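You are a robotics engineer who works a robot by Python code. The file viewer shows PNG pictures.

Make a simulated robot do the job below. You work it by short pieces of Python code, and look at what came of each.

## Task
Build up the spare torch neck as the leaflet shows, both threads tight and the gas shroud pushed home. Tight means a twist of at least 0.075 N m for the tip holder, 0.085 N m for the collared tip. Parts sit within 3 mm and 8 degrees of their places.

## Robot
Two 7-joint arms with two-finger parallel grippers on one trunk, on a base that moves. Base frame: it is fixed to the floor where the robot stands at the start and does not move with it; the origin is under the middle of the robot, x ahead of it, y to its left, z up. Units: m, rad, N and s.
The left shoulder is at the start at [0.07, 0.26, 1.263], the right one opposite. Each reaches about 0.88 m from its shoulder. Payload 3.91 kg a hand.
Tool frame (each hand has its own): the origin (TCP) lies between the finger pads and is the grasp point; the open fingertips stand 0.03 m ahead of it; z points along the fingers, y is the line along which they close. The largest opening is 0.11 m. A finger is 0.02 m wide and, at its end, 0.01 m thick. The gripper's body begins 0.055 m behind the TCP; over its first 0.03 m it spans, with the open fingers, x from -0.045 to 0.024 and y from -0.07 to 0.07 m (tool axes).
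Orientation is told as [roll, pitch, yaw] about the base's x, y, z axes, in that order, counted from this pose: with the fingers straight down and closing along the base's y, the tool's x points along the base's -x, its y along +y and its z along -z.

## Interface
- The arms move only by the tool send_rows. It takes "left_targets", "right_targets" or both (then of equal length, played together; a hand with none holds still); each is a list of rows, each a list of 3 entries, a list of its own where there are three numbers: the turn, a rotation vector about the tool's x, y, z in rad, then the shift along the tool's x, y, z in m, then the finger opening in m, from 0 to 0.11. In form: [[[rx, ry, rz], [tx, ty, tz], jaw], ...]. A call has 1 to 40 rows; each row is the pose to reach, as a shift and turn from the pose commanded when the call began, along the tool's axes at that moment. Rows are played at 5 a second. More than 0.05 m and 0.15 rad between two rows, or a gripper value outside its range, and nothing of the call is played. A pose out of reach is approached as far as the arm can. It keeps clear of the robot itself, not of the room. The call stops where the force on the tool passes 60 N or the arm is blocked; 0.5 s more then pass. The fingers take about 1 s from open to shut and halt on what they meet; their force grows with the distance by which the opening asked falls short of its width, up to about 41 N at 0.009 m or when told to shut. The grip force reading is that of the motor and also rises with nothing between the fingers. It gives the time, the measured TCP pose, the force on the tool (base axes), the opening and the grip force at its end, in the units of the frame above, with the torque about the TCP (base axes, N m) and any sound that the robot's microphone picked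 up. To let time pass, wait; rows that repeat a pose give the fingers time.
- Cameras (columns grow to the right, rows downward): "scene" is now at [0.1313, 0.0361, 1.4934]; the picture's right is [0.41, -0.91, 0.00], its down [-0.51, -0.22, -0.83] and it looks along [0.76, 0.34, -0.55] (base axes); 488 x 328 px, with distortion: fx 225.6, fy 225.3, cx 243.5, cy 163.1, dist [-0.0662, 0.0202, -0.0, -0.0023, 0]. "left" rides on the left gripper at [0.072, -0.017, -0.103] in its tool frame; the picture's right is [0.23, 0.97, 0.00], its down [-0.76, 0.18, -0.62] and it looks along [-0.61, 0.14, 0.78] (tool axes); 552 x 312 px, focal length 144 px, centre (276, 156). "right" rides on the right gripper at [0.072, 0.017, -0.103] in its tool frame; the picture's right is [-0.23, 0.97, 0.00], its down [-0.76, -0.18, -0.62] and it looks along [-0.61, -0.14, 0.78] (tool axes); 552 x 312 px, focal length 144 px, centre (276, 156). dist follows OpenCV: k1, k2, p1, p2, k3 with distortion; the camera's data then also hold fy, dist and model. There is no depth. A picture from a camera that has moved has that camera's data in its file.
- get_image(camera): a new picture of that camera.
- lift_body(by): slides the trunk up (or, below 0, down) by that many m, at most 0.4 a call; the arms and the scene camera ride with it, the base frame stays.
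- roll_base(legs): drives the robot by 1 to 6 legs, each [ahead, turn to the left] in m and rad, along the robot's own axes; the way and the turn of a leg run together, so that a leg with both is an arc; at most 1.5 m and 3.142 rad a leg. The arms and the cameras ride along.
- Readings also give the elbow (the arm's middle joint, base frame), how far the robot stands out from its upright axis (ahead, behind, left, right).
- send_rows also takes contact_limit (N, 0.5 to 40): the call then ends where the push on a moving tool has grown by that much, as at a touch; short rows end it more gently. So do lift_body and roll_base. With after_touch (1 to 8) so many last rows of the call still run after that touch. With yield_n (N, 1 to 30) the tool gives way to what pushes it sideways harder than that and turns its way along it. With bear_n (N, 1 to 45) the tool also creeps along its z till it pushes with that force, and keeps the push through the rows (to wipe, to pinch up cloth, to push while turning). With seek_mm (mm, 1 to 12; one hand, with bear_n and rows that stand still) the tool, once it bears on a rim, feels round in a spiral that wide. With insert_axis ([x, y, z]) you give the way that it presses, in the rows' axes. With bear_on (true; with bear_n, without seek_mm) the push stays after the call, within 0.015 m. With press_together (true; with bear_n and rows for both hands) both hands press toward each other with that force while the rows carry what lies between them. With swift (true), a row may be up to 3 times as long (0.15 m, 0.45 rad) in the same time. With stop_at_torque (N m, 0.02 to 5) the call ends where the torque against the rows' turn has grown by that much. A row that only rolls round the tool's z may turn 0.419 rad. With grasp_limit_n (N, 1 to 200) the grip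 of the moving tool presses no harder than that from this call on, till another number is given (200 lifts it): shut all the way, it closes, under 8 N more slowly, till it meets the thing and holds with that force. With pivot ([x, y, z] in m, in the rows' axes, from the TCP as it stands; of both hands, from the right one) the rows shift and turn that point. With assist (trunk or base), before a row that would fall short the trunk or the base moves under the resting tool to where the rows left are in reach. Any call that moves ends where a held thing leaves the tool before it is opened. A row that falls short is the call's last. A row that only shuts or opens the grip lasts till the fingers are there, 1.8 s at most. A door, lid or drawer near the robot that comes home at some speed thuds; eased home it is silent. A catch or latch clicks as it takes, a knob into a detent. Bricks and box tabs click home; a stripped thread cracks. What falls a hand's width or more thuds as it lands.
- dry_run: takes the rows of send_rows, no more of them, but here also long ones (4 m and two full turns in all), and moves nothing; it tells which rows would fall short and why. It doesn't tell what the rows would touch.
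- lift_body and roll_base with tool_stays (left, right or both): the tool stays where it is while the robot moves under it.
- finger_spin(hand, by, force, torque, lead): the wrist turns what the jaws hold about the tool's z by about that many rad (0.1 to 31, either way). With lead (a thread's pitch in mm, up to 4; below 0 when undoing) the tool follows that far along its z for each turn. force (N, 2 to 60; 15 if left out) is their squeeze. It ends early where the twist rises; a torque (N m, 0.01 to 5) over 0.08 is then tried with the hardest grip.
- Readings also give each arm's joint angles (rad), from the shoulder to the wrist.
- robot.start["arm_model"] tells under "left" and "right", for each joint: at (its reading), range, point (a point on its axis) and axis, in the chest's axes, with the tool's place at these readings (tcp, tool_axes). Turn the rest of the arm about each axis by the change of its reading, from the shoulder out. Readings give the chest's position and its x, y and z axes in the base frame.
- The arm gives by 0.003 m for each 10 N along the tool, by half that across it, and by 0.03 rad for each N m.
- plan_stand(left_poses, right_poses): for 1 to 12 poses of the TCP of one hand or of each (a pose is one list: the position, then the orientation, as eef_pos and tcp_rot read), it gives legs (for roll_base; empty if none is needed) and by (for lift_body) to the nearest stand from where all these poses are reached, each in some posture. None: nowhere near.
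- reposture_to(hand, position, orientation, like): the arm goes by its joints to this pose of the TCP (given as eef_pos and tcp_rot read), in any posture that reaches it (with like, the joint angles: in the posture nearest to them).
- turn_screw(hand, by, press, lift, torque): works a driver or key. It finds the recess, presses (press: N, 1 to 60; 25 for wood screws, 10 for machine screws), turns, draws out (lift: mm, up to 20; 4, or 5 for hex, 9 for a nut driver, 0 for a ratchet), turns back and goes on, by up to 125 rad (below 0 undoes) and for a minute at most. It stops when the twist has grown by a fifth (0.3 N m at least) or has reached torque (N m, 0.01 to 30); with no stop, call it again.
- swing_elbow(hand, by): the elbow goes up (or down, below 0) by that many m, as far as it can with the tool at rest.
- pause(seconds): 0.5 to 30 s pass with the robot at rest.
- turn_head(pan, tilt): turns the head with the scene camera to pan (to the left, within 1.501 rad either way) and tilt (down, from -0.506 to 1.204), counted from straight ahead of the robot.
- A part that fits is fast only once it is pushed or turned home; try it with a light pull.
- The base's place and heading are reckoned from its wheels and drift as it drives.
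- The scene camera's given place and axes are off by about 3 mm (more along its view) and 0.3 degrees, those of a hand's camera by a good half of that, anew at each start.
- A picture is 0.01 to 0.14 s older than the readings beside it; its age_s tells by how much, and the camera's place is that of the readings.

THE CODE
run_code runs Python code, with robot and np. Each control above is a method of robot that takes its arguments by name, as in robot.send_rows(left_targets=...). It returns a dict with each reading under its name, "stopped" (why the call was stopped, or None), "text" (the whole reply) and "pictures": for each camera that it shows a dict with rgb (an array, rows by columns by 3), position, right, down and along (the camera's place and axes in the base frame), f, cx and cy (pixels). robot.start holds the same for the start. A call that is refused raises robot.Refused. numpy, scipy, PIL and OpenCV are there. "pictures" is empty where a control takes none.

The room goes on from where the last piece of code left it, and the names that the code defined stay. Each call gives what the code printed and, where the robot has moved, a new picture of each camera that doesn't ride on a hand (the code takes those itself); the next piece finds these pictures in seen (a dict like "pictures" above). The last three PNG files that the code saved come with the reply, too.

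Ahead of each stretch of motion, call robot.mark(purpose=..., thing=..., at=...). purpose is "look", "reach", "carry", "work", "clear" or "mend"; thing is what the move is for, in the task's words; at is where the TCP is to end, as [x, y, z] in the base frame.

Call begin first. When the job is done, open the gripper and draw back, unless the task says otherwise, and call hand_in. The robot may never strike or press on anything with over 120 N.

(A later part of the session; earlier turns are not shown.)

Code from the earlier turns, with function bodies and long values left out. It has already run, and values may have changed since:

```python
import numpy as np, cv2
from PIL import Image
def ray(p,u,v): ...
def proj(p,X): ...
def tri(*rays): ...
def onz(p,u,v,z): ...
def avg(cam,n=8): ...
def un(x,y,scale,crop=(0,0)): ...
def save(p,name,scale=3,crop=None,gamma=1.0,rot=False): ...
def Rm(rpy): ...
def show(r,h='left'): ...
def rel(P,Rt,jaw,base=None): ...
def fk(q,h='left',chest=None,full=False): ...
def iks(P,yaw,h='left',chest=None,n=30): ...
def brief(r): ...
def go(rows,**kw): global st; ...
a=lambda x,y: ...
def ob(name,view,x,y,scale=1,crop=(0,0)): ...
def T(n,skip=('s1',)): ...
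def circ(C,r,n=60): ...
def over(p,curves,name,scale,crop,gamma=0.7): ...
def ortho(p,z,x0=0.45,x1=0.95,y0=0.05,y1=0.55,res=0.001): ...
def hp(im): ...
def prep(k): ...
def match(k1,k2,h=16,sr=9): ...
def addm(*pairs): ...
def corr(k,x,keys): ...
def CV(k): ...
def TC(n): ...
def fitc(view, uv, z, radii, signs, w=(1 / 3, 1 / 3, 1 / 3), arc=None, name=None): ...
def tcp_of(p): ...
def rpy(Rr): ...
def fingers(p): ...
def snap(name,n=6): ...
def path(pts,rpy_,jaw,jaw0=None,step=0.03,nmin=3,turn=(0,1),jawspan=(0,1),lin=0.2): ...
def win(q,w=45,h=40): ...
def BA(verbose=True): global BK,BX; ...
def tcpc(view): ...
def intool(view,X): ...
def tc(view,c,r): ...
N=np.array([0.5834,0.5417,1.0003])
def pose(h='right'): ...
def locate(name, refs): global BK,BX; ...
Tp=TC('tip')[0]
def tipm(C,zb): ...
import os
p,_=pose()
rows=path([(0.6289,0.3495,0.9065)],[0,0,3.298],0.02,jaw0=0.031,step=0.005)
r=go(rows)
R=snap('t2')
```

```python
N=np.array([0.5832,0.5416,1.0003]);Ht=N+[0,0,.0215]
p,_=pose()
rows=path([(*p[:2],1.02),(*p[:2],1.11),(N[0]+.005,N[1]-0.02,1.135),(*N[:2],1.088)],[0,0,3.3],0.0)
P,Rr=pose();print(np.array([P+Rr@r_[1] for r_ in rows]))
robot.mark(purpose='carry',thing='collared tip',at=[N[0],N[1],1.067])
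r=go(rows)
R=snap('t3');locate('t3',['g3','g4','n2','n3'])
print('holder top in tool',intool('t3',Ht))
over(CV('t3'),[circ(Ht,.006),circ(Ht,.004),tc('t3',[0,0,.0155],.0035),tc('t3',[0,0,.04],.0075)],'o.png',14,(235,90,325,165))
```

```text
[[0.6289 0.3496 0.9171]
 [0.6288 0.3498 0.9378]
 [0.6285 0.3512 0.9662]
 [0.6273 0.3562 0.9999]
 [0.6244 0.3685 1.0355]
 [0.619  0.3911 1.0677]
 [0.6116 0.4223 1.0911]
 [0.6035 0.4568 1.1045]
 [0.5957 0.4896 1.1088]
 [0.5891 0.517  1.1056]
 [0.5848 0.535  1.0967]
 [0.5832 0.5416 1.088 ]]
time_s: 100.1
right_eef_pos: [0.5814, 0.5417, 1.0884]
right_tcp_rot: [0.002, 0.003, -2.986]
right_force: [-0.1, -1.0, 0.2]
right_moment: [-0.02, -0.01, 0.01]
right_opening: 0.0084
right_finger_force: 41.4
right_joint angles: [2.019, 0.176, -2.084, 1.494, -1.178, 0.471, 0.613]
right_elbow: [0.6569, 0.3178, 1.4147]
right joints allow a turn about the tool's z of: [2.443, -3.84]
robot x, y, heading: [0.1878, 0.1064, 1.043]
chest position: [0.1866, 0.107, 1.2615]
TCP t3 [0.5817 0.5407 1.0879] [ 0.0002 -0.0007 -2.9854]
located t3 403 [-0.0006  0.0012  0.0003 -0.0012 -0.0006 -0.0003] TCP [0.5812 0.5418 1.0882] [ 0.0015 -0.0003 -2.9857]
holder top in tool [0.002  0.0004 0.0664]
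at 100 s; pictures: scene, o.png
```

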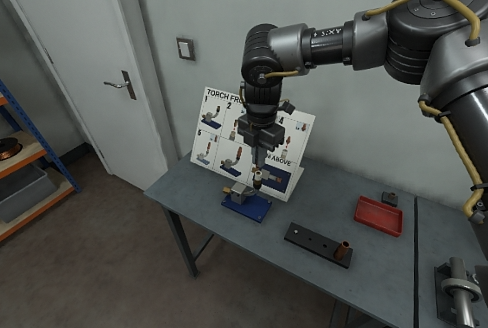

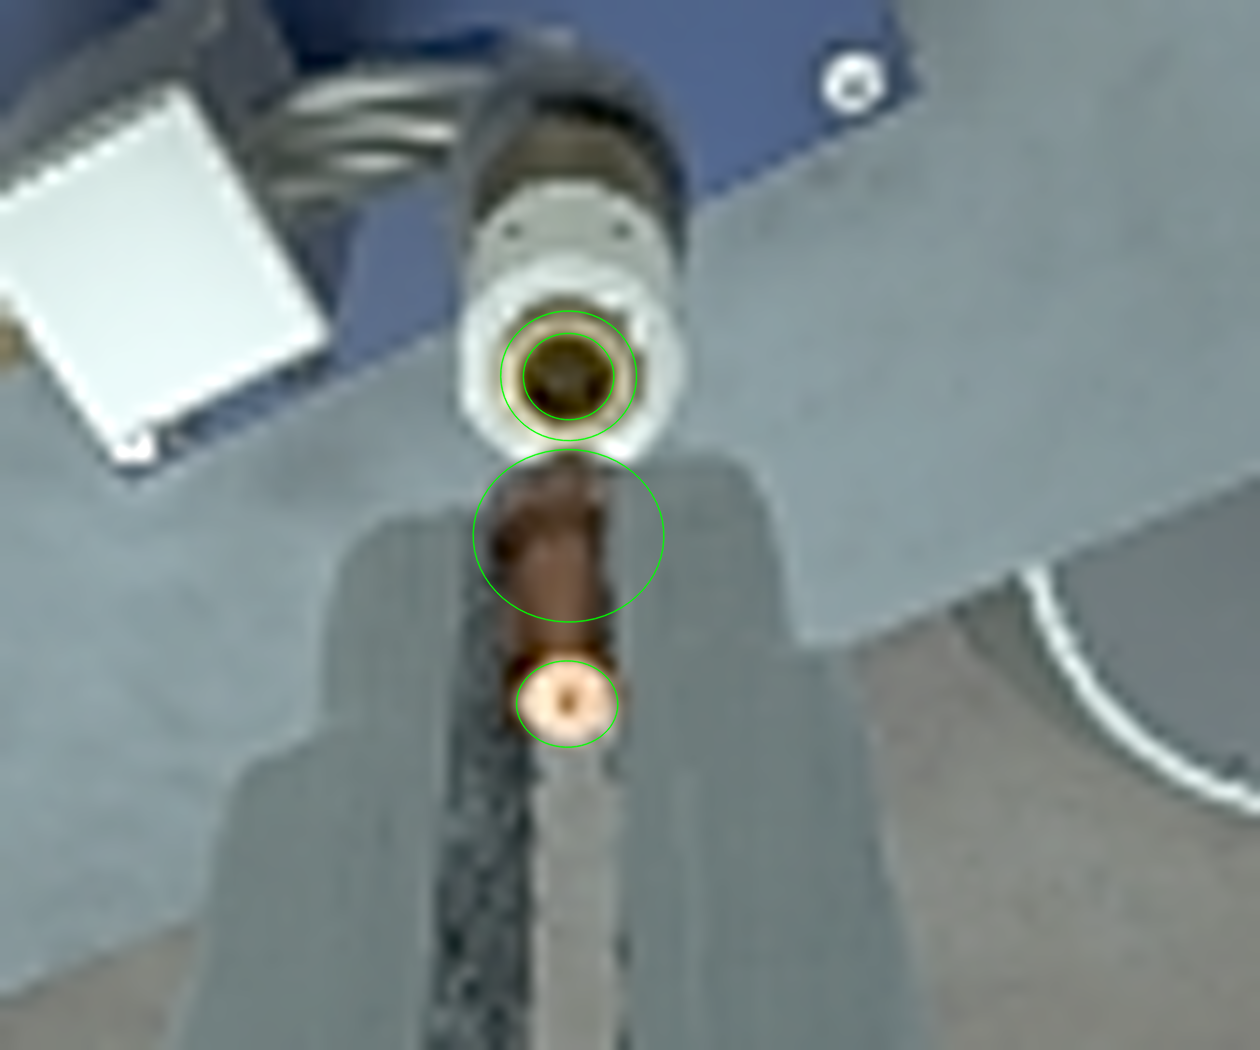

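```python
fitc('t3',proj(CV('t3'),Ht)[0],Ht[2],[4.1],[-1],w=(1,0,0),name='htop')
G=N-Rm([0,0,3.3])@np.array([0.0001,0,0])
r=go(path([(G[0],G[1],1.08),(G[0],G[1],1.0735)],[0,0,3.298],0.0,step=0.005))
R=snap('t4');locate('t4',['t3','g3','g4','n2','n3'])
print('holder top in tool',intool('t4',Ht))
over(CV('t4'),[circ(Ht,.006),circ(N,.01),circ(N+[0,0,.0195],.01)],'o.png',14,(235,90,325,165))
```

```text
htop t3 uv [274.9154 116.6671] from [275.12 116.44] C [0.5829 0.5419 1.0218] r [4.0846] 0.99
time_s: 100.9
right_eef_pos: [0.5843, 0.5418, 1.0725]
right_tcp_rot: [-0.002, 0.007, -2.979]
right_force: [-0.8, 0.2, -0.2]
right_moment: [0.04, 0.0, 0.0]
right_opening: 0.0084
right_finger_force: 41.0
right_joint angles: [1.995, 0.183, -2.089, 1.503, -1.164, 0.436, 0.613]
right_elbow: [0.6583, 0.3172, 1.4052]
right joints allow a turn about the tool's z of: [2.443, -3.84]
robot x, y, heading: [0.1878, 0.1064, 1.043]
chest position: [0.1867, 0.1072, 1.2615]
TCP t4 [0.5846 0.5414 1.0732] [-0.0017  0.0046 -2.9767]
located t4 522 [-0.0004 -0.0005  0.0002  0.0002  0.0005 -0.0021] TCP [0.5841 0.5411 1.0734] [-0.002   0.0041 -2.9788]
holder top in tool [-0.001  -0.0005  0.0516]
at 101 s; pictures: scene, o.png
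```

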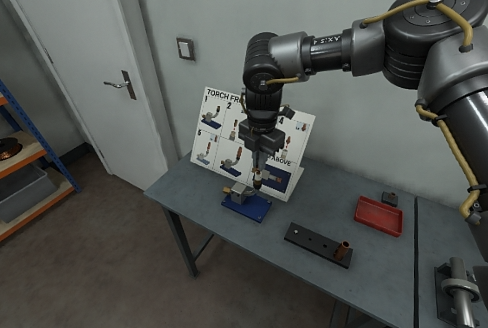

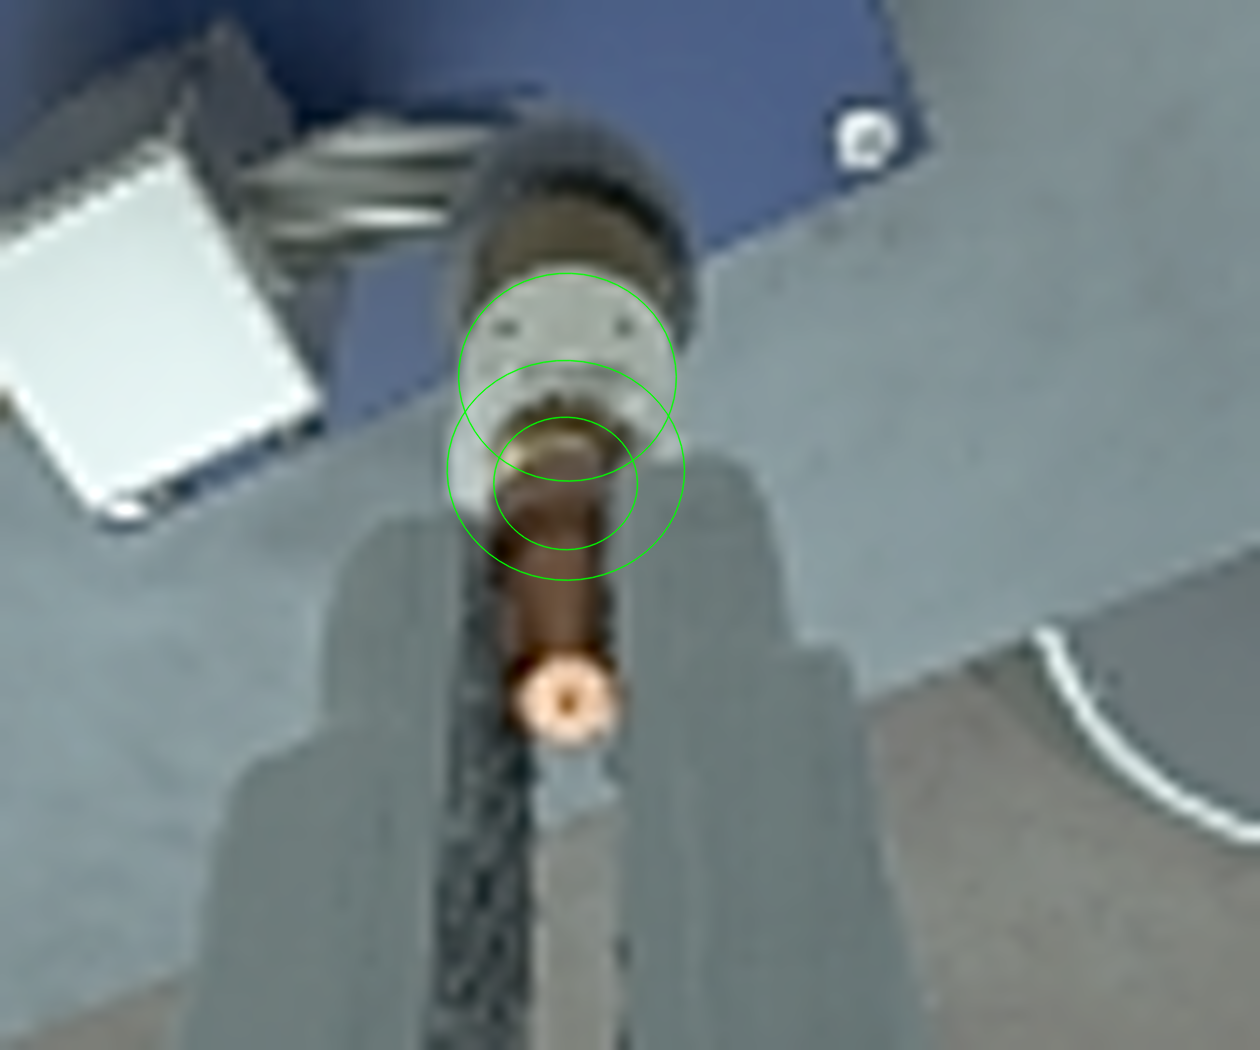

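```python
b=pose(); Gx=b[0]+0.65*(G-b[0]); Rh=Rm([-0.0007,0.0015,3.302])
rows=[rel((Gx[0],Gx[1],z),Rh,0.0,b) for z in np.arange(1.072,1.0595,-0.0015)]
r=go(rows,contact_limit=4)
R=snap('t5');locate('t5',['t4','t3','g3','g4','n2','n3'])
print('holder top in tool',intool('t5',Ht))
over(CV('t5'),[circ(Ht,.006),circ(N,.01),circ(N+[0,0,.0195],.01),tc('t5',[0,0,.0155],.0035)],'o.png',14,(235,90,325,165))
```

```text
time_s: 102.6
right_eef_pos: [0.5834, 0.5419, 1.0676]
right_tcp_rot: [0.002, -0.001, -2.987]
right_force: [-0.3, -0.1, 0.4]
right_moment: [0.0, 0.03, 0.0]
right_opening: 0.0084
right_finger_force: 40.7
right_joint angles: [1.983, 0.18, -2.091, 1.492, -1.162, 0.438, 0.614]
right_elbow: [0.6568, 0.3203, 1.3985]
right joints allow a turn about the tool's z of: [2.443, -3.84]
robot x, y, heading: [0.1878, 0.1064, 1.043]
chest position: [0.1866, 0.107, 1.2615]
stopped in row 6 (right hand): the force on the tool changed by as much as was asked; the commanded pose now lies on the row's line, as far along as the tool got
TCP t5 [0.5836 0.5418 1.0679] [ 0.0011 -0.0013 -2.9875]
located t5 644 [-0.0001  0.0003  0.0002 -0.001  -0.0001  0.0011] TCP [0.5834 0.5419 1.068 ] [ 0.0021 -0.0013 -2.9864]
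holder top in tool [-0.0002  0.0002  0.0462]
at 103 s; pictures: scene, o.png
```

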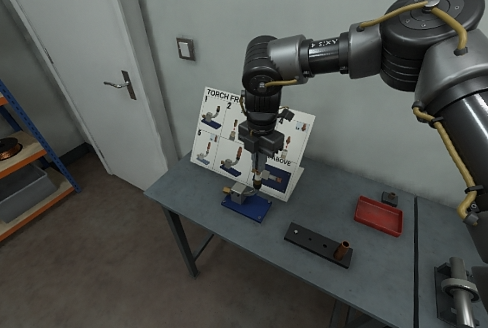

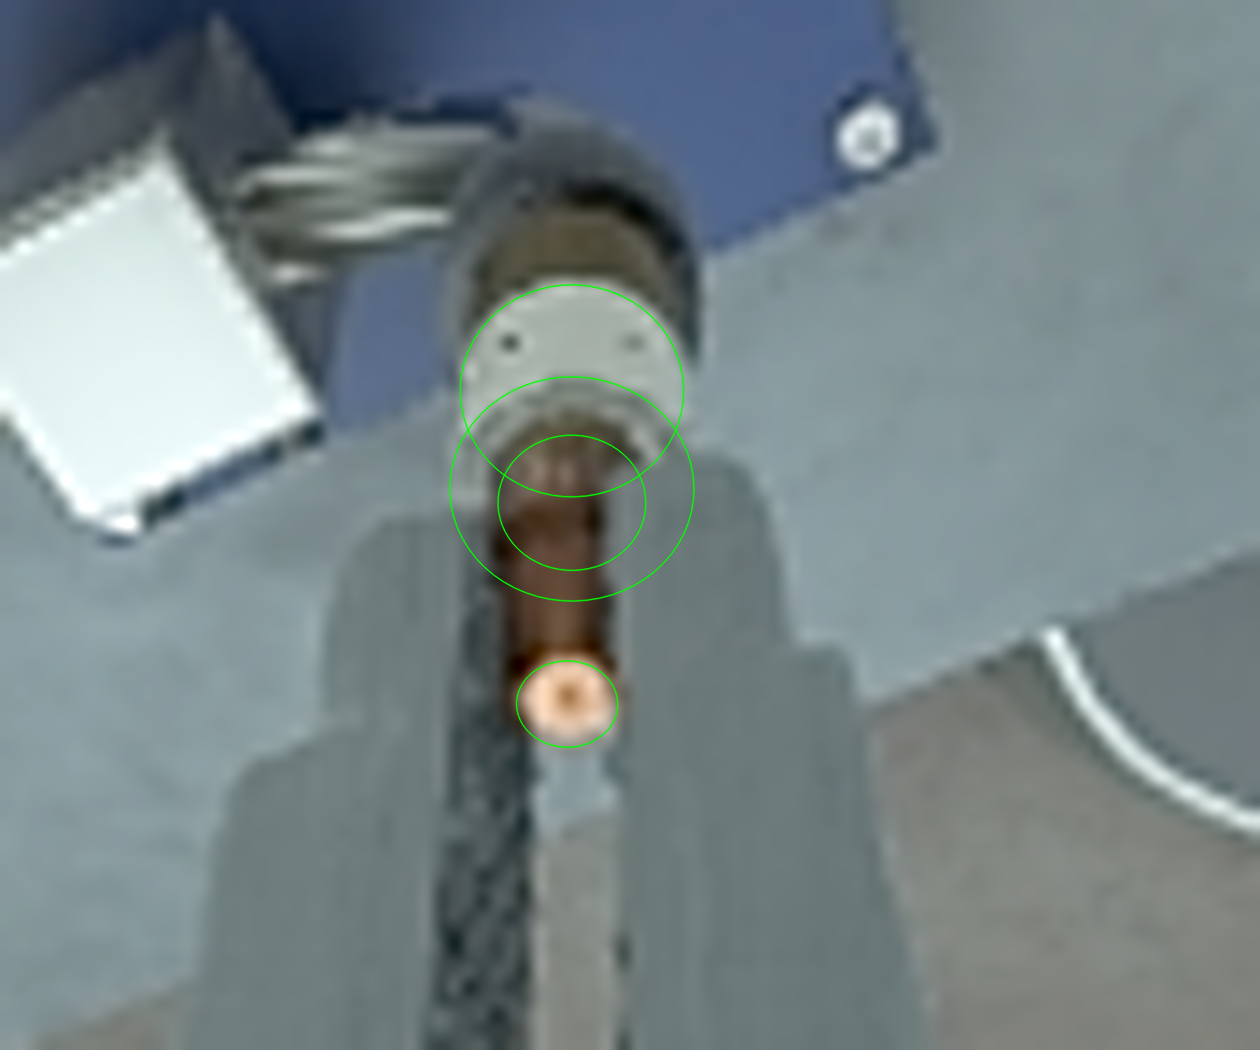

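```python
robot.mark(purpose='work',thing='collared tip',at=[N[0],N[1],1.062])
rows=[[[0,0,a],[0,0,0],0.0] for a in [0.2,0.55,0.95,1.35,1.75,2.05]]
r=go(rows,bear_n=4,stop_at_torque=0.1)
R=snap('t6');locate('t6',['n5','r1','t4','n1'])
print('holder top in tool',intool('t6',Ht))
over(CV('t6'),[circ(Ht,.006),circ(N,.01),circ(N+[0,0,.0195],.01),tc('t6',[0,0,.0155],.0035)],'o.png',14,(235,90,325,165))
```

```text
time_s: 104.3
right_eef_pos: [0.5835, 0.5417, 1.0672]
right_tcp_rot: [0.0, -0.001, 1.246]
right_force: [-1.3, 2.0, 4.7]
right_moment: [0.0, 0.06, 0.02]
right_opening: 0.0084
right_finger_force: 41.4
right_joint angles: [1.806, 0.23, -1.752, 1.414, -1.48, 0.246, 2.543]
right_elbow: [0.6794, 0.3276, 1.3436]
right joints allow a turn about the tool's z of: [0.349, -5.934]
robot x, y, heading: [0.1878, 0.1064, 1.043]
chest position: [0.1877, 0.1067, 1.2635]
TCP t6 [0.5827 0.541  1.067 ] [-0.0006 -0.003   1.2464]
located t6 472 [ 0.0009  0.0007  0.001   0.0003 -0.0011  0.0046] TCP [0.5834 0.5419 1.0681] [-0.0015 -0.0035  1.251 ]
holder top in tool [0.0005 0.0002 0.0463]
at 104 s; pictures: scene, o.png
```

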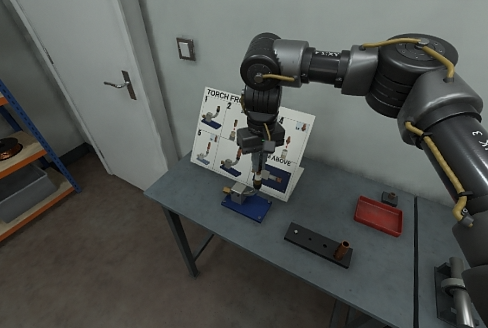

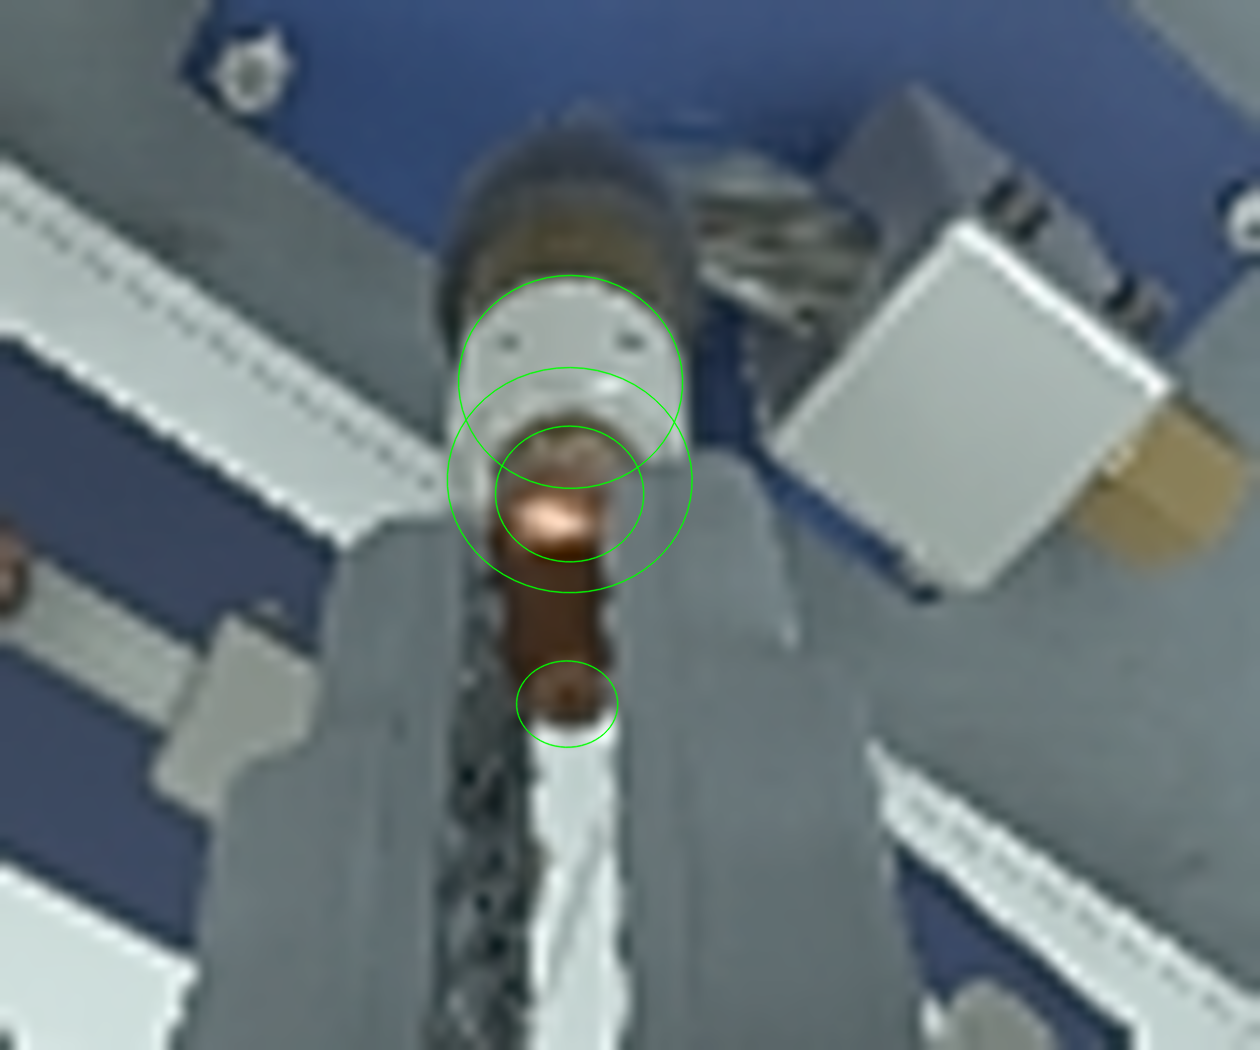

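```python
r=robot.finger_spin(hand='right',by=31,force=15,torque=0.125,lead=1.0); st=r; brief(r)
R=snap('t7');locate('t7',['n5','n6','r1','t4','n1'])
print('holder top in tool',intool('t7',Ht))
over(CV('t7'),[circ(N,.01),circ(N+[0,0,.0195],.01)]+tipm(Ht,Ht[2]),'o.png',14,(235,90,325,165))
```

```text
time_s: 168.3
right_eef_pos: [0.5832, 0.5427, 1.0623]
right_tcp_rot: [-0.001, 0.008, 3.041]
right_force: [-0.5, -0.3, 0.0]
right_mean force: [-0.16, 0.22, 0.22]
right_moment: [0.04, 0.01, -0.03]
right_opening: 0.0167
right_finger_force: 0.0
right_joint angles: [1.833, 0.222, -1.82, 1.433, -1.422, 0.272, 0.773]
right_elbow: [0.678, 0.3262, 1.3523]
robot x, y, heading: [0.1878, 0.1064, 1.043]
chest position: [0.1875, 0.1067, 1.2614]
fingers rolled: 23.195
strokes: 11
stopped: the twist at the wrist rose to the torque asked for
TCP t7 [0.584  0.5438 1.063 ] [-0.0031  0.0049  3.0407]
located t7 267 [-0.0002 -0.0015 -0.0004 -0.0011  0.0001  0.0009] TCP [0.5838 0.5421 1.0626] [-0.002   0.0049  3.0416]
holder top in tool [-0.0007  0.0007  0.0408]
at 168 s; pictures: scene, o.png
```

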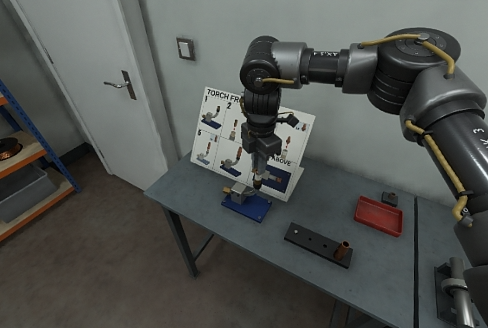

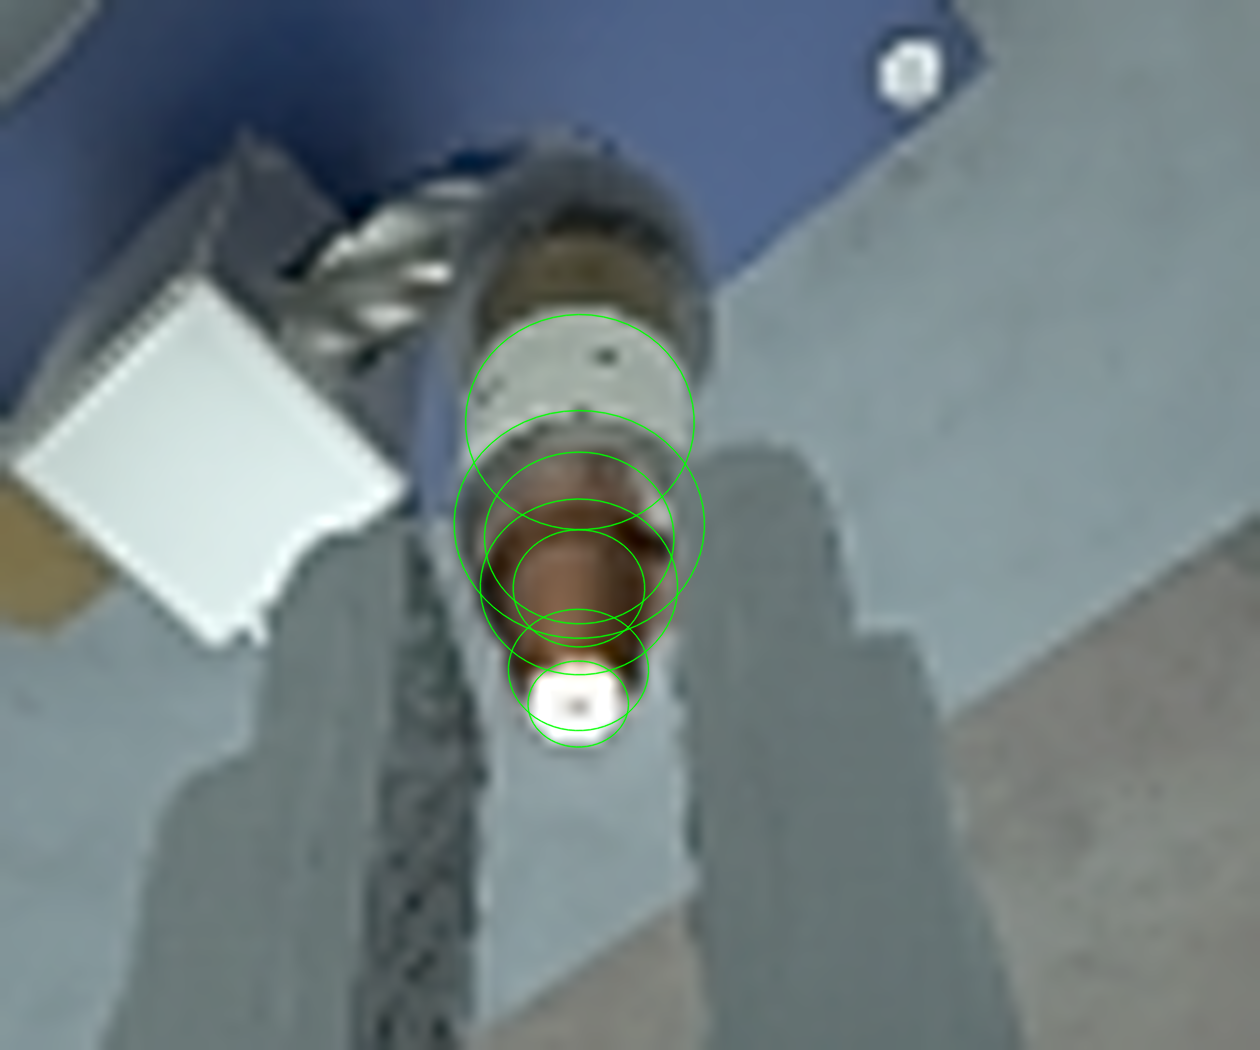

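```python
Sh=TC('shroud')[0];print(Sh)
def shm(C,zb): return [circ([*C[:2],zb+h],r) for h,r in [(0,.0125),(.03,.0125),(.048,.0125),(.071,.010)]]
over(CV('g1'),shm(Sh,.8655),'o.png',9,(370,25,520,110),0.6)
over(CV('t1'),[circ(N,.01),circ(N-[0,0,.02],.01),circ(N-[0,0,.02],.012)],'o2.png',10,(0,200,110,312),0.6)
```

```text
[0.6488 0.2655 0.9366]
at 168 s; pictures: o.png, o2.png
```

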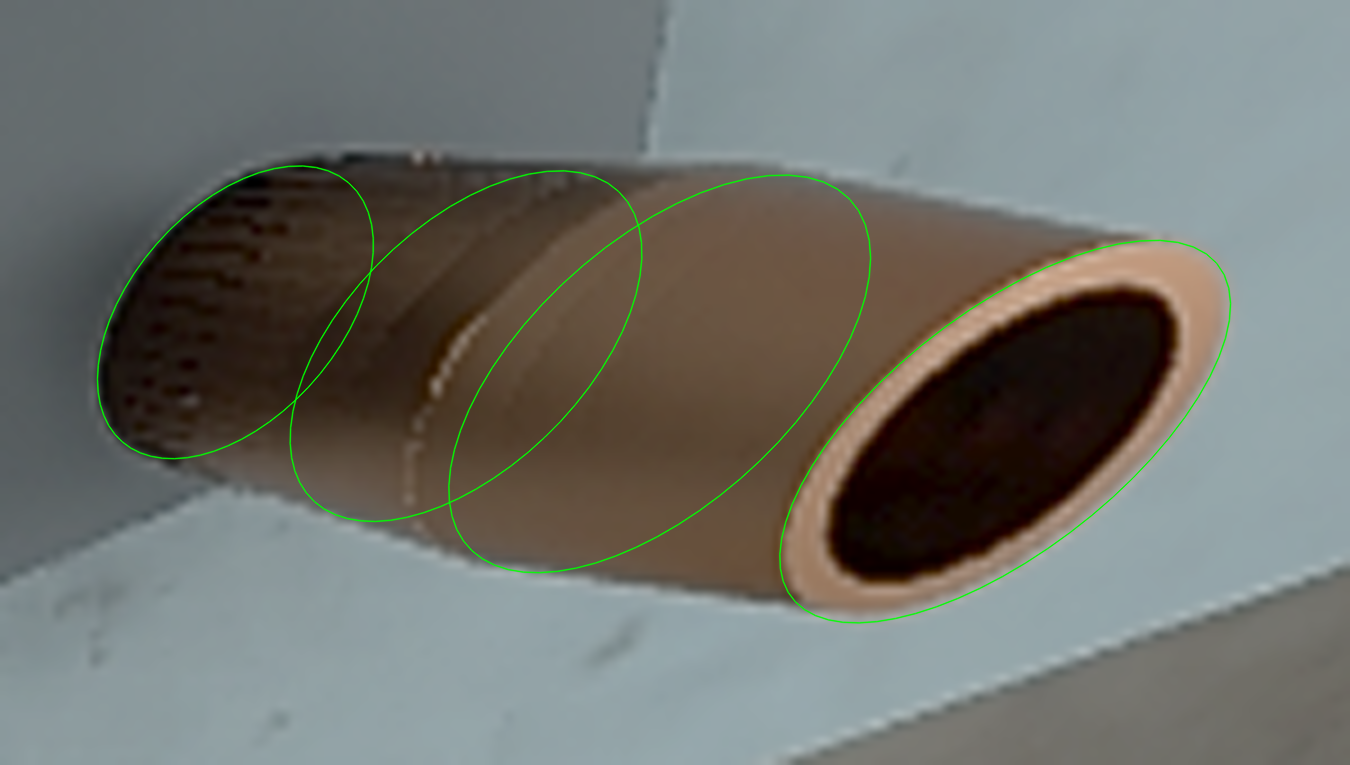

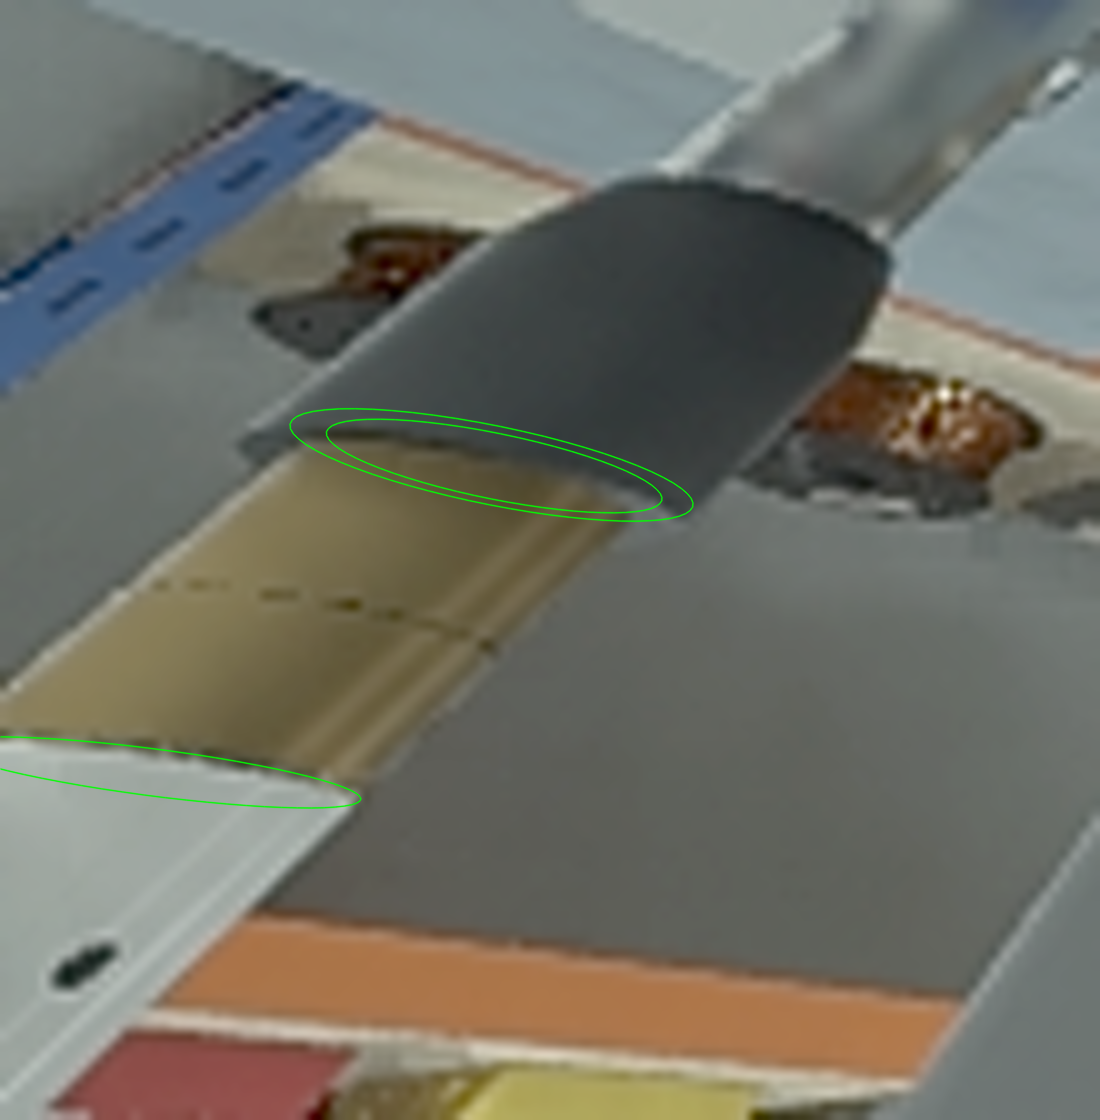

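```python
p,_=pose()
rows=path([(*p[:2],1.125),(*p[:2],1.125),(*Sh[:2],1.13),(*Sh[:2],1.07),(*Sh[:2],1.02),(*Sh[:2],0.935)],[0,0,3.1],0.048,jaw0=0.018,turn=(0.15,0.9),jawspan=(0,0.35))
P,Rr=pose();print(np.array([P+Rr@r_[1] for r_ in rows]))
d=robot.dry_run(right_targets=rows)['text'];print(d)
if 'every row' in d:
    robot.mark(purpose='reach',thing='gas shroud',at=[Sh[0],Sh[1],0.914])
    r=go(rows)
    R=snap('u1');locate('u1',['t1','t2','h1','h2','r1'])
    print('shroud top in tool',intool('u1',Sh))
    over(CV('u1'),fingers(R)+shm(Sh,.8655),'o.png',12,(225,90,335,190))
    save(avg('scene'),'s.png',16,(230,155,290,205),0.7)
```

```text
[[0.5838 0.542  1.0728]
 [0.5847 0.5384 1.0905]
 [0.589  0.5201 1.1061]
 [0.5958 0.4911 1.1127]
 [0.6038 0.4572 1.1142]
 [0.6124 0.4203 1.1117]
 [0.6214 0.382  1.1054]
 [0.6303 0.3441 1.0944]
 [0.6385 0.3094 1.0769]
 [0.6447 0.2828 1.0508]
 [0.6478 0.2697 1.0188]
 [0.6486 0.2661 0.9885]
 [0.6488 0.2655 0.9635]
 [0.6488 0.2655 0.9452]
 [0.6488 0.2655 0.935 ]]
every row is in reach
time_s: 171.8
right_eef_pos: [0.65, 0.267, 0.9358]
right_tcp_rot: [-0.002, 0.003, 3.098]
right_force: [-0.1, 0.2, -0.1]
right_moment: [0.04, 0.0, -0.01]
right_opening: 0.047
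right_finger_force: 0.2
right_joint angles: [1.792, 0.841, -2.199, 2.332, -1.129, -0.202, 0.913]
right_elbow: [0.8141, 0.1385, 1.3047]
right joints allow a turn about the tool's z of: [2.094, -3.84]
robot x, y, heading: [0.1878, 0.1064, 1.043]
chest position: [0.1884, 0.1072, 1.2626]
TCP u1 [0.6499 0.2665 0.9362] [-0.0026  0.0017  3.1019]
located u1 152 [-0.0007 -0.0001 -0.0011  0.0001 -0.0005 -0.0017] TCP [0.6493 0.2665 0.9351] [-0.0027  0.0022  3.1002]
shroud top in tool [-0.0005  0.001  -0.0015]
at 172 s; pictures: scene, o.png, s.png
```

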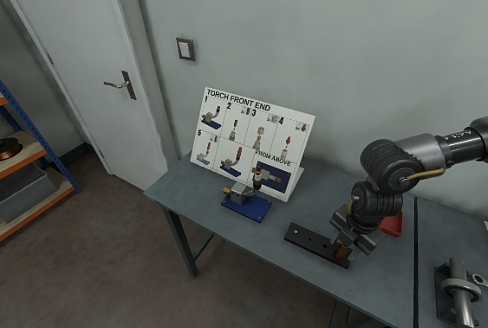

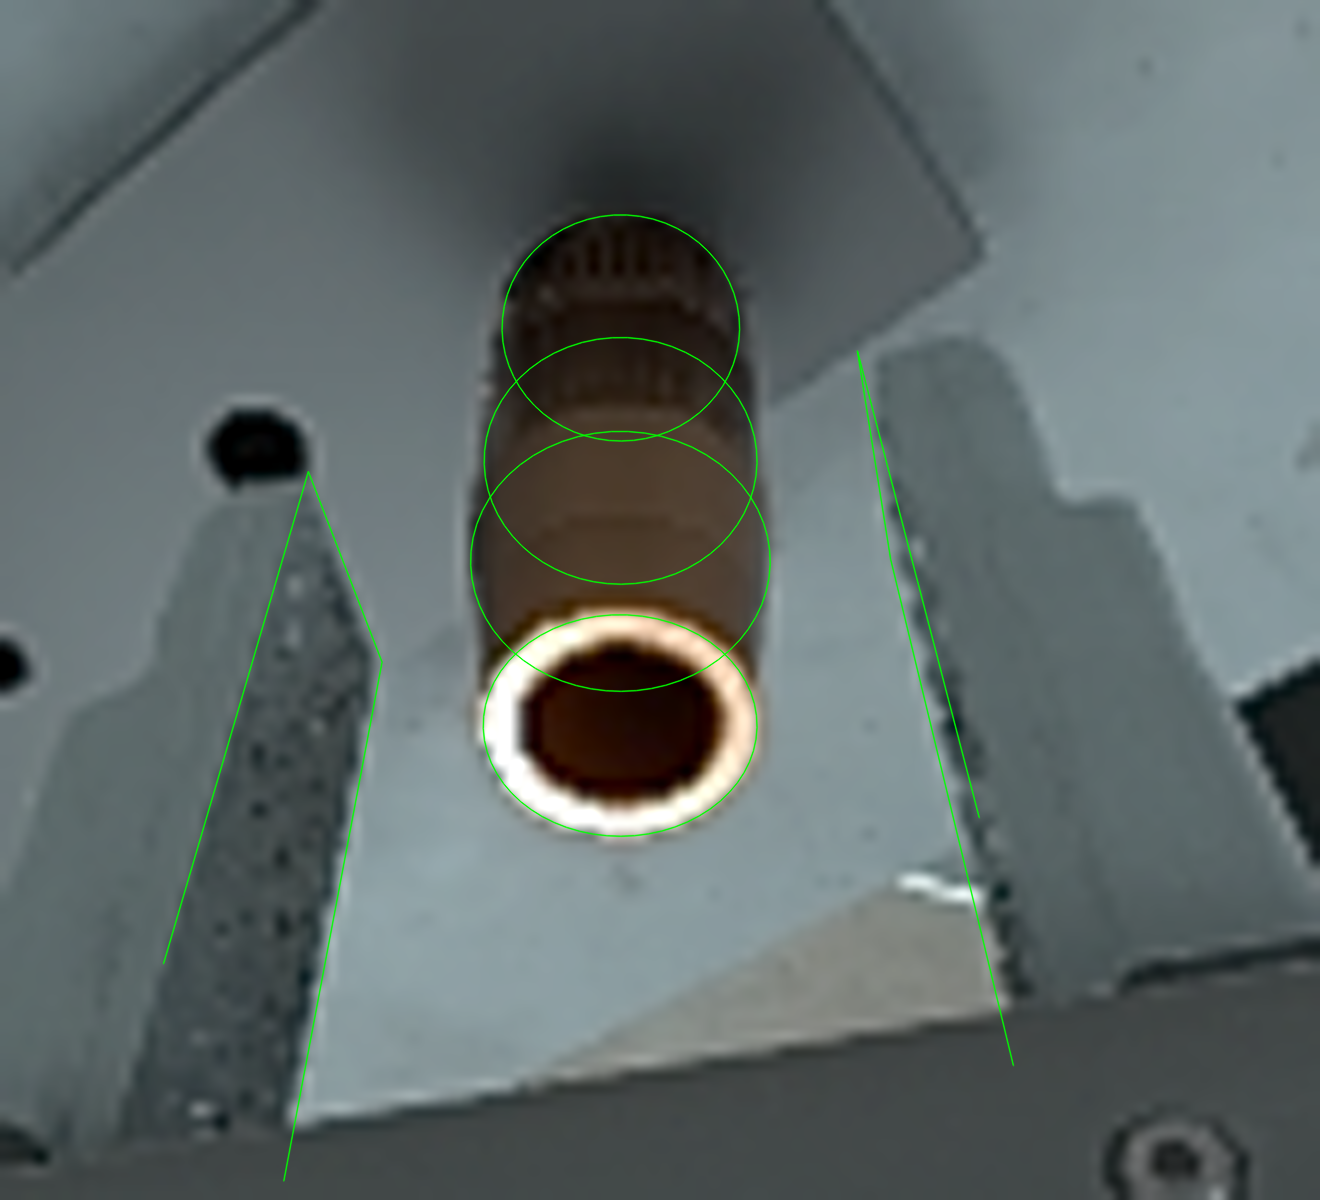

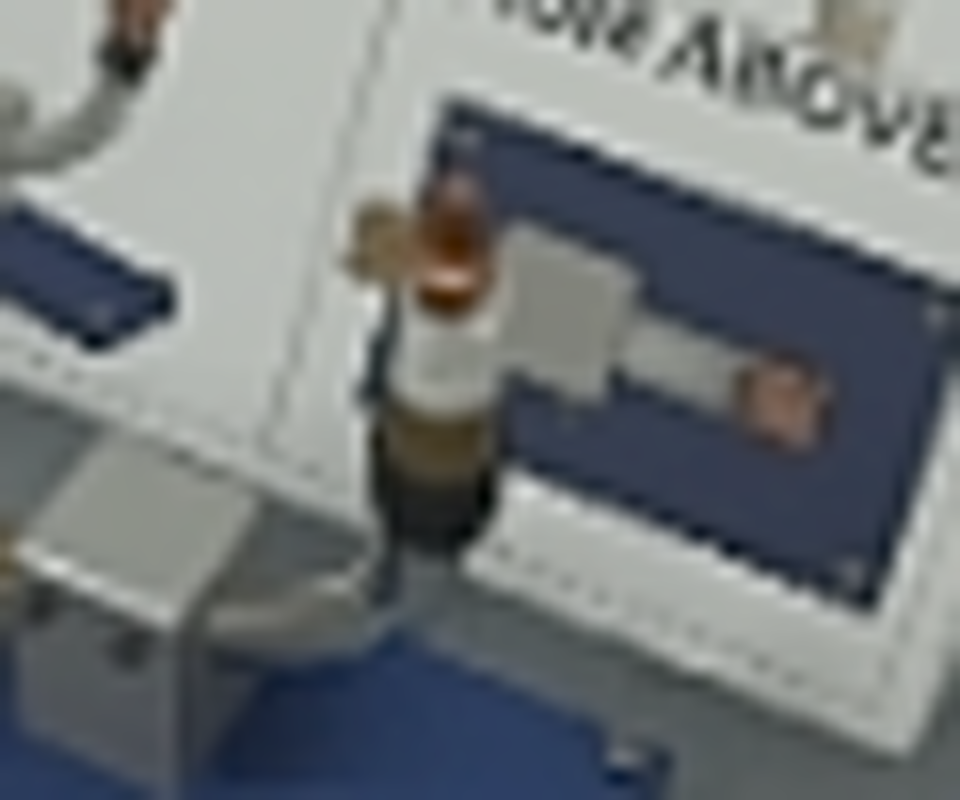

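```python
b=pose();Gx=b[0]+0.7*(Sh-b[0])
rows=path([(Gx[0],Gx[1],0.915)],[0,0,3.1],0.034,jaw0=0.048,step=0.006)
rows.append([rows[-1][0],rows[-1][1],0.0])
r=go(rows)
R=snap('u2');locate('u2',['u1','t1','t2','h1','h2','r1'])
print('shroud top in tool',intool('u2',Sh))
c_,_=fitc('u2',proj(CV('u2'),Sh)[0],Sh[2],[10,7.7],[1,-1],w=(1,0,-.3)); shT=intool('u2',c_);print(shT)
over(CV('u2'),fingers(R)+shm(c_,.8655),'o.png',12,(225,95,335,195))
```

```text
time_s: 173.5
right_eef_pos: [0.6484, 0.2659, 0.9143]
right_tcp_rot: [0.001, -0.001, 3.1]
right_force: [-0.1, -0.2, -0.2]
right_moment: [0.02, -0.01, -0.04]
right_opening: 0.0254
right_finger_force: 41.6
right_joint angles: [1.733, 0.838, -2.204, 2.299, -1.107, -0.246, 0.881]
right_elbow: [0.8107, 0.1389, 1.292]
right joints allow a turn about the tool's z of: [2.094, -3.84]
robot x, y, heading: [0.1878, 0.1064, 1.043]
chest position: [0.1883, 0.1074, 1.2625]
TCP u2 [0.6495 0.2655 0.9139] [ 0.0011 -0.0007  3.1012]
located u2 222 [-0.0008 -0.0004  0.0005 -0.0012 -0.0011 -0.0007] TCP [0.6488 0.265  0.9144] [0.0023 0.0005 3.1006]
shroud top in tool [-0.     -0.0004 -0.0222]
None u2 uv [275.9826 165.8983] from [274.28 166.37] C [0.6489 0.2641 0.9366] r [10.4461  7.4075] 1.34
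[ 0.0002  0.001  -0.0222]
at 174 s; pictures: scene, o.png
```

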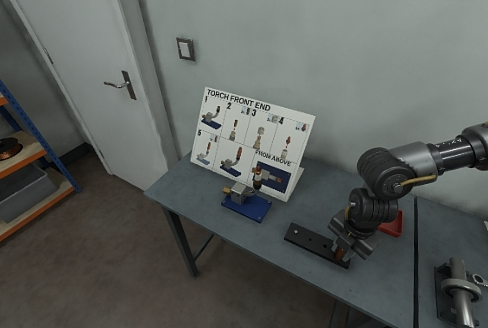

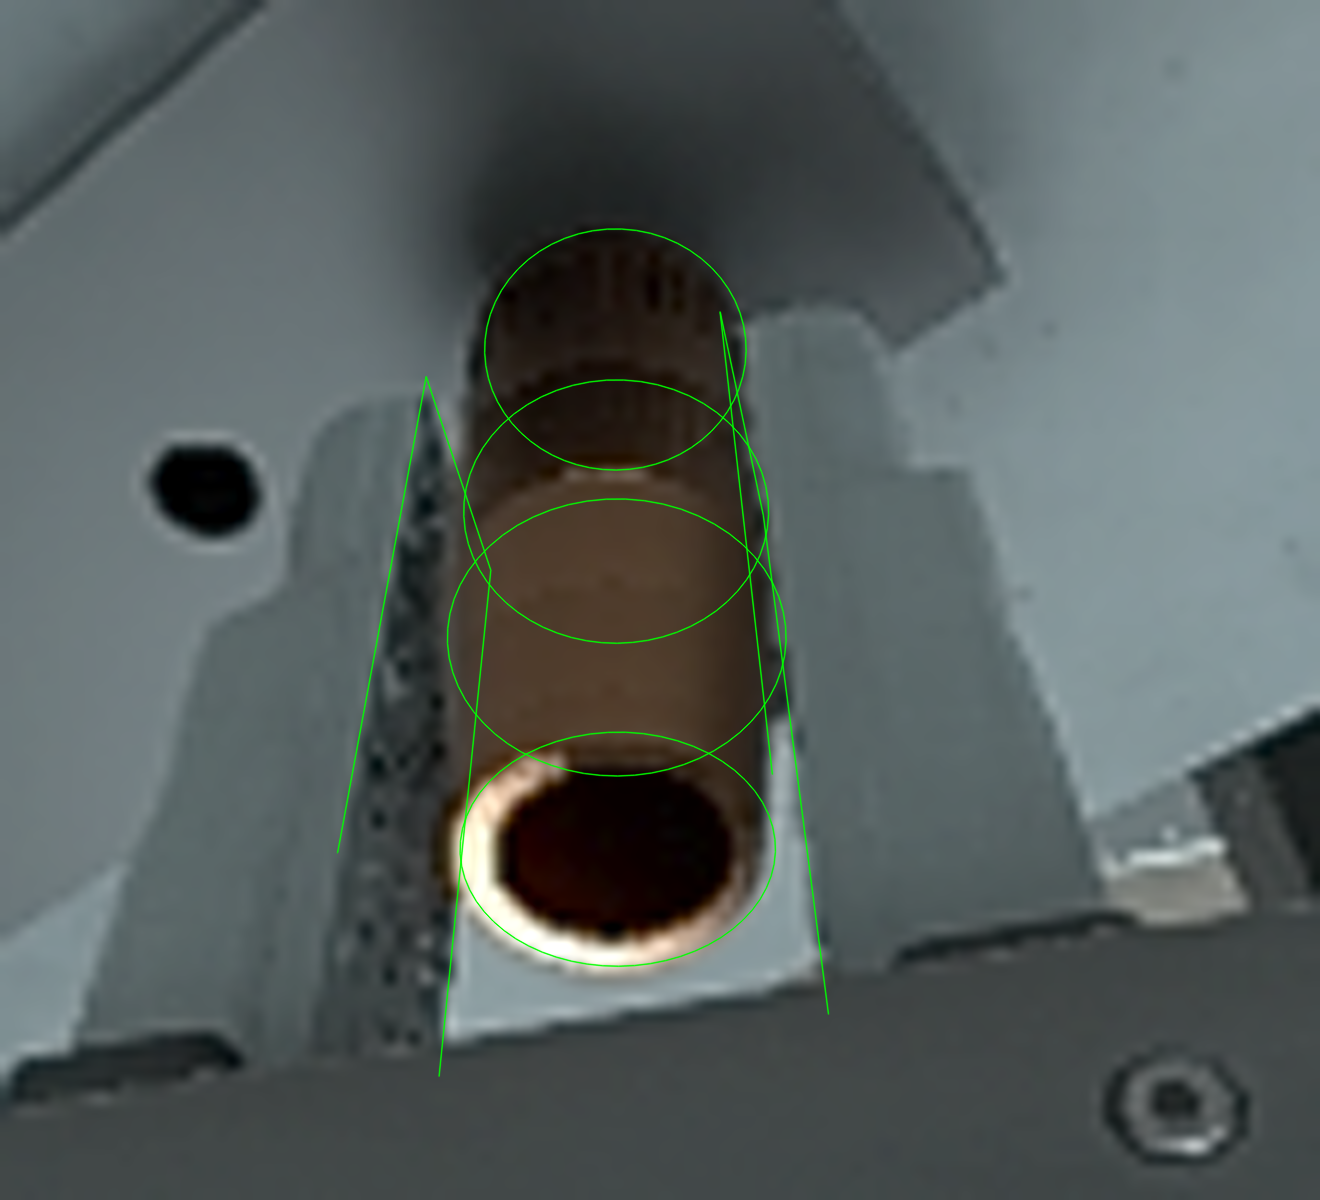

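```python
p,_=pose(); Rt=Rm([0,0,3.1]); G=N-Rt@np.array([0,0.0003,0])
rows=path([(*p[:2],1.03),(*p[:2],1.12),(G[0]+.004,G[1]-0.02,1.165),(*G[:2],1.103)],[0,0,3.1],0.0)
P,Rr=pose();print(np.array([P+Rr@r_[1] for r_ in rows]))
d=robot.dry_run(right_targets=rows)['text'];print(d)
if 'every row' in d:
    robot.mark(purpose='carry',thing='gas shroud',at=[G[0],G[1],1.04])
    r=go(rows)
    R=snap('u3');locate('u3',['t3','g3','t7','n2','n3'])
    print('tip top in tool',intool('u3',Ht+[0,0,.0245]))
    over(CV('u3'),[circ(N,.01),circ(N+[0,0,.0195],.01),tc('u3',[0,.0003,.049],.013),tc('u3',[0,.0003,-.0222],.01)],'o.png',12,(225,80,335,185))
```

```text
[[0.6488 0.265  0.9244]
 [0.6487 0.2653 0.9424]
 [0.6484 0.2666 0.9669]
 [0.6473 0.2712 0.9966]
 [0.6446 0.2825 1.0289]
 [0.6397 0.3029 1.0596]
 [0.6328 0.3316 1.0853]
 [0.6248 0.3654 1.1046]
 [0.6163 0.4012 1.1179]
 [0.6078 0.4367 1.1259]
 [0.5999 0.47   1.129 ]
 [0.593  0.4992 1.1274]
 [0.5876 0.5224 1.1213]
 [0.5843 0.5369 1.1115]
 [0.5832 0.5419 1.103 ]]
every row is in reach
time_s: 177.1
right_eef_pos: [0.5828, 0.5432, 1.1045]
right_tcp_rot: [0.001, -0.001, 3.102]
right_force: [0.2, 0.2, -0.8]
right_moment: [-0.01, -0.04, 0.01]
right_opening: 0.0253
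right_finger_force: 40.9
right_joint angles: [2.056, 0.173, -2.094, 1.485, -1.182, 0.511, 0.801]
right_elbow: [0.6524, 0.3104, 1.4219]
right joints allow a turn about the tool's z of: [2.269, -4.014]
robot x, y, heading: [0.1878, 0.1064, 1.043]
chest position: [0.1876, 0.1072, 1.2619]
TCP u3 [0.5827 0.5417 1.1037] [ 0.0012 -0.0013  3.1012]
located u3 410 [-0.0003  0.0002  0.0005 -0.0003  0.     -0.    ] TCP [0.5824 0.5418 1.1042] [ 0.0016 -0.0013  3.1012]
tip top in tool [0.0008 0.0001 0.0579]
at 177 s; pictures: scene, o.png
```

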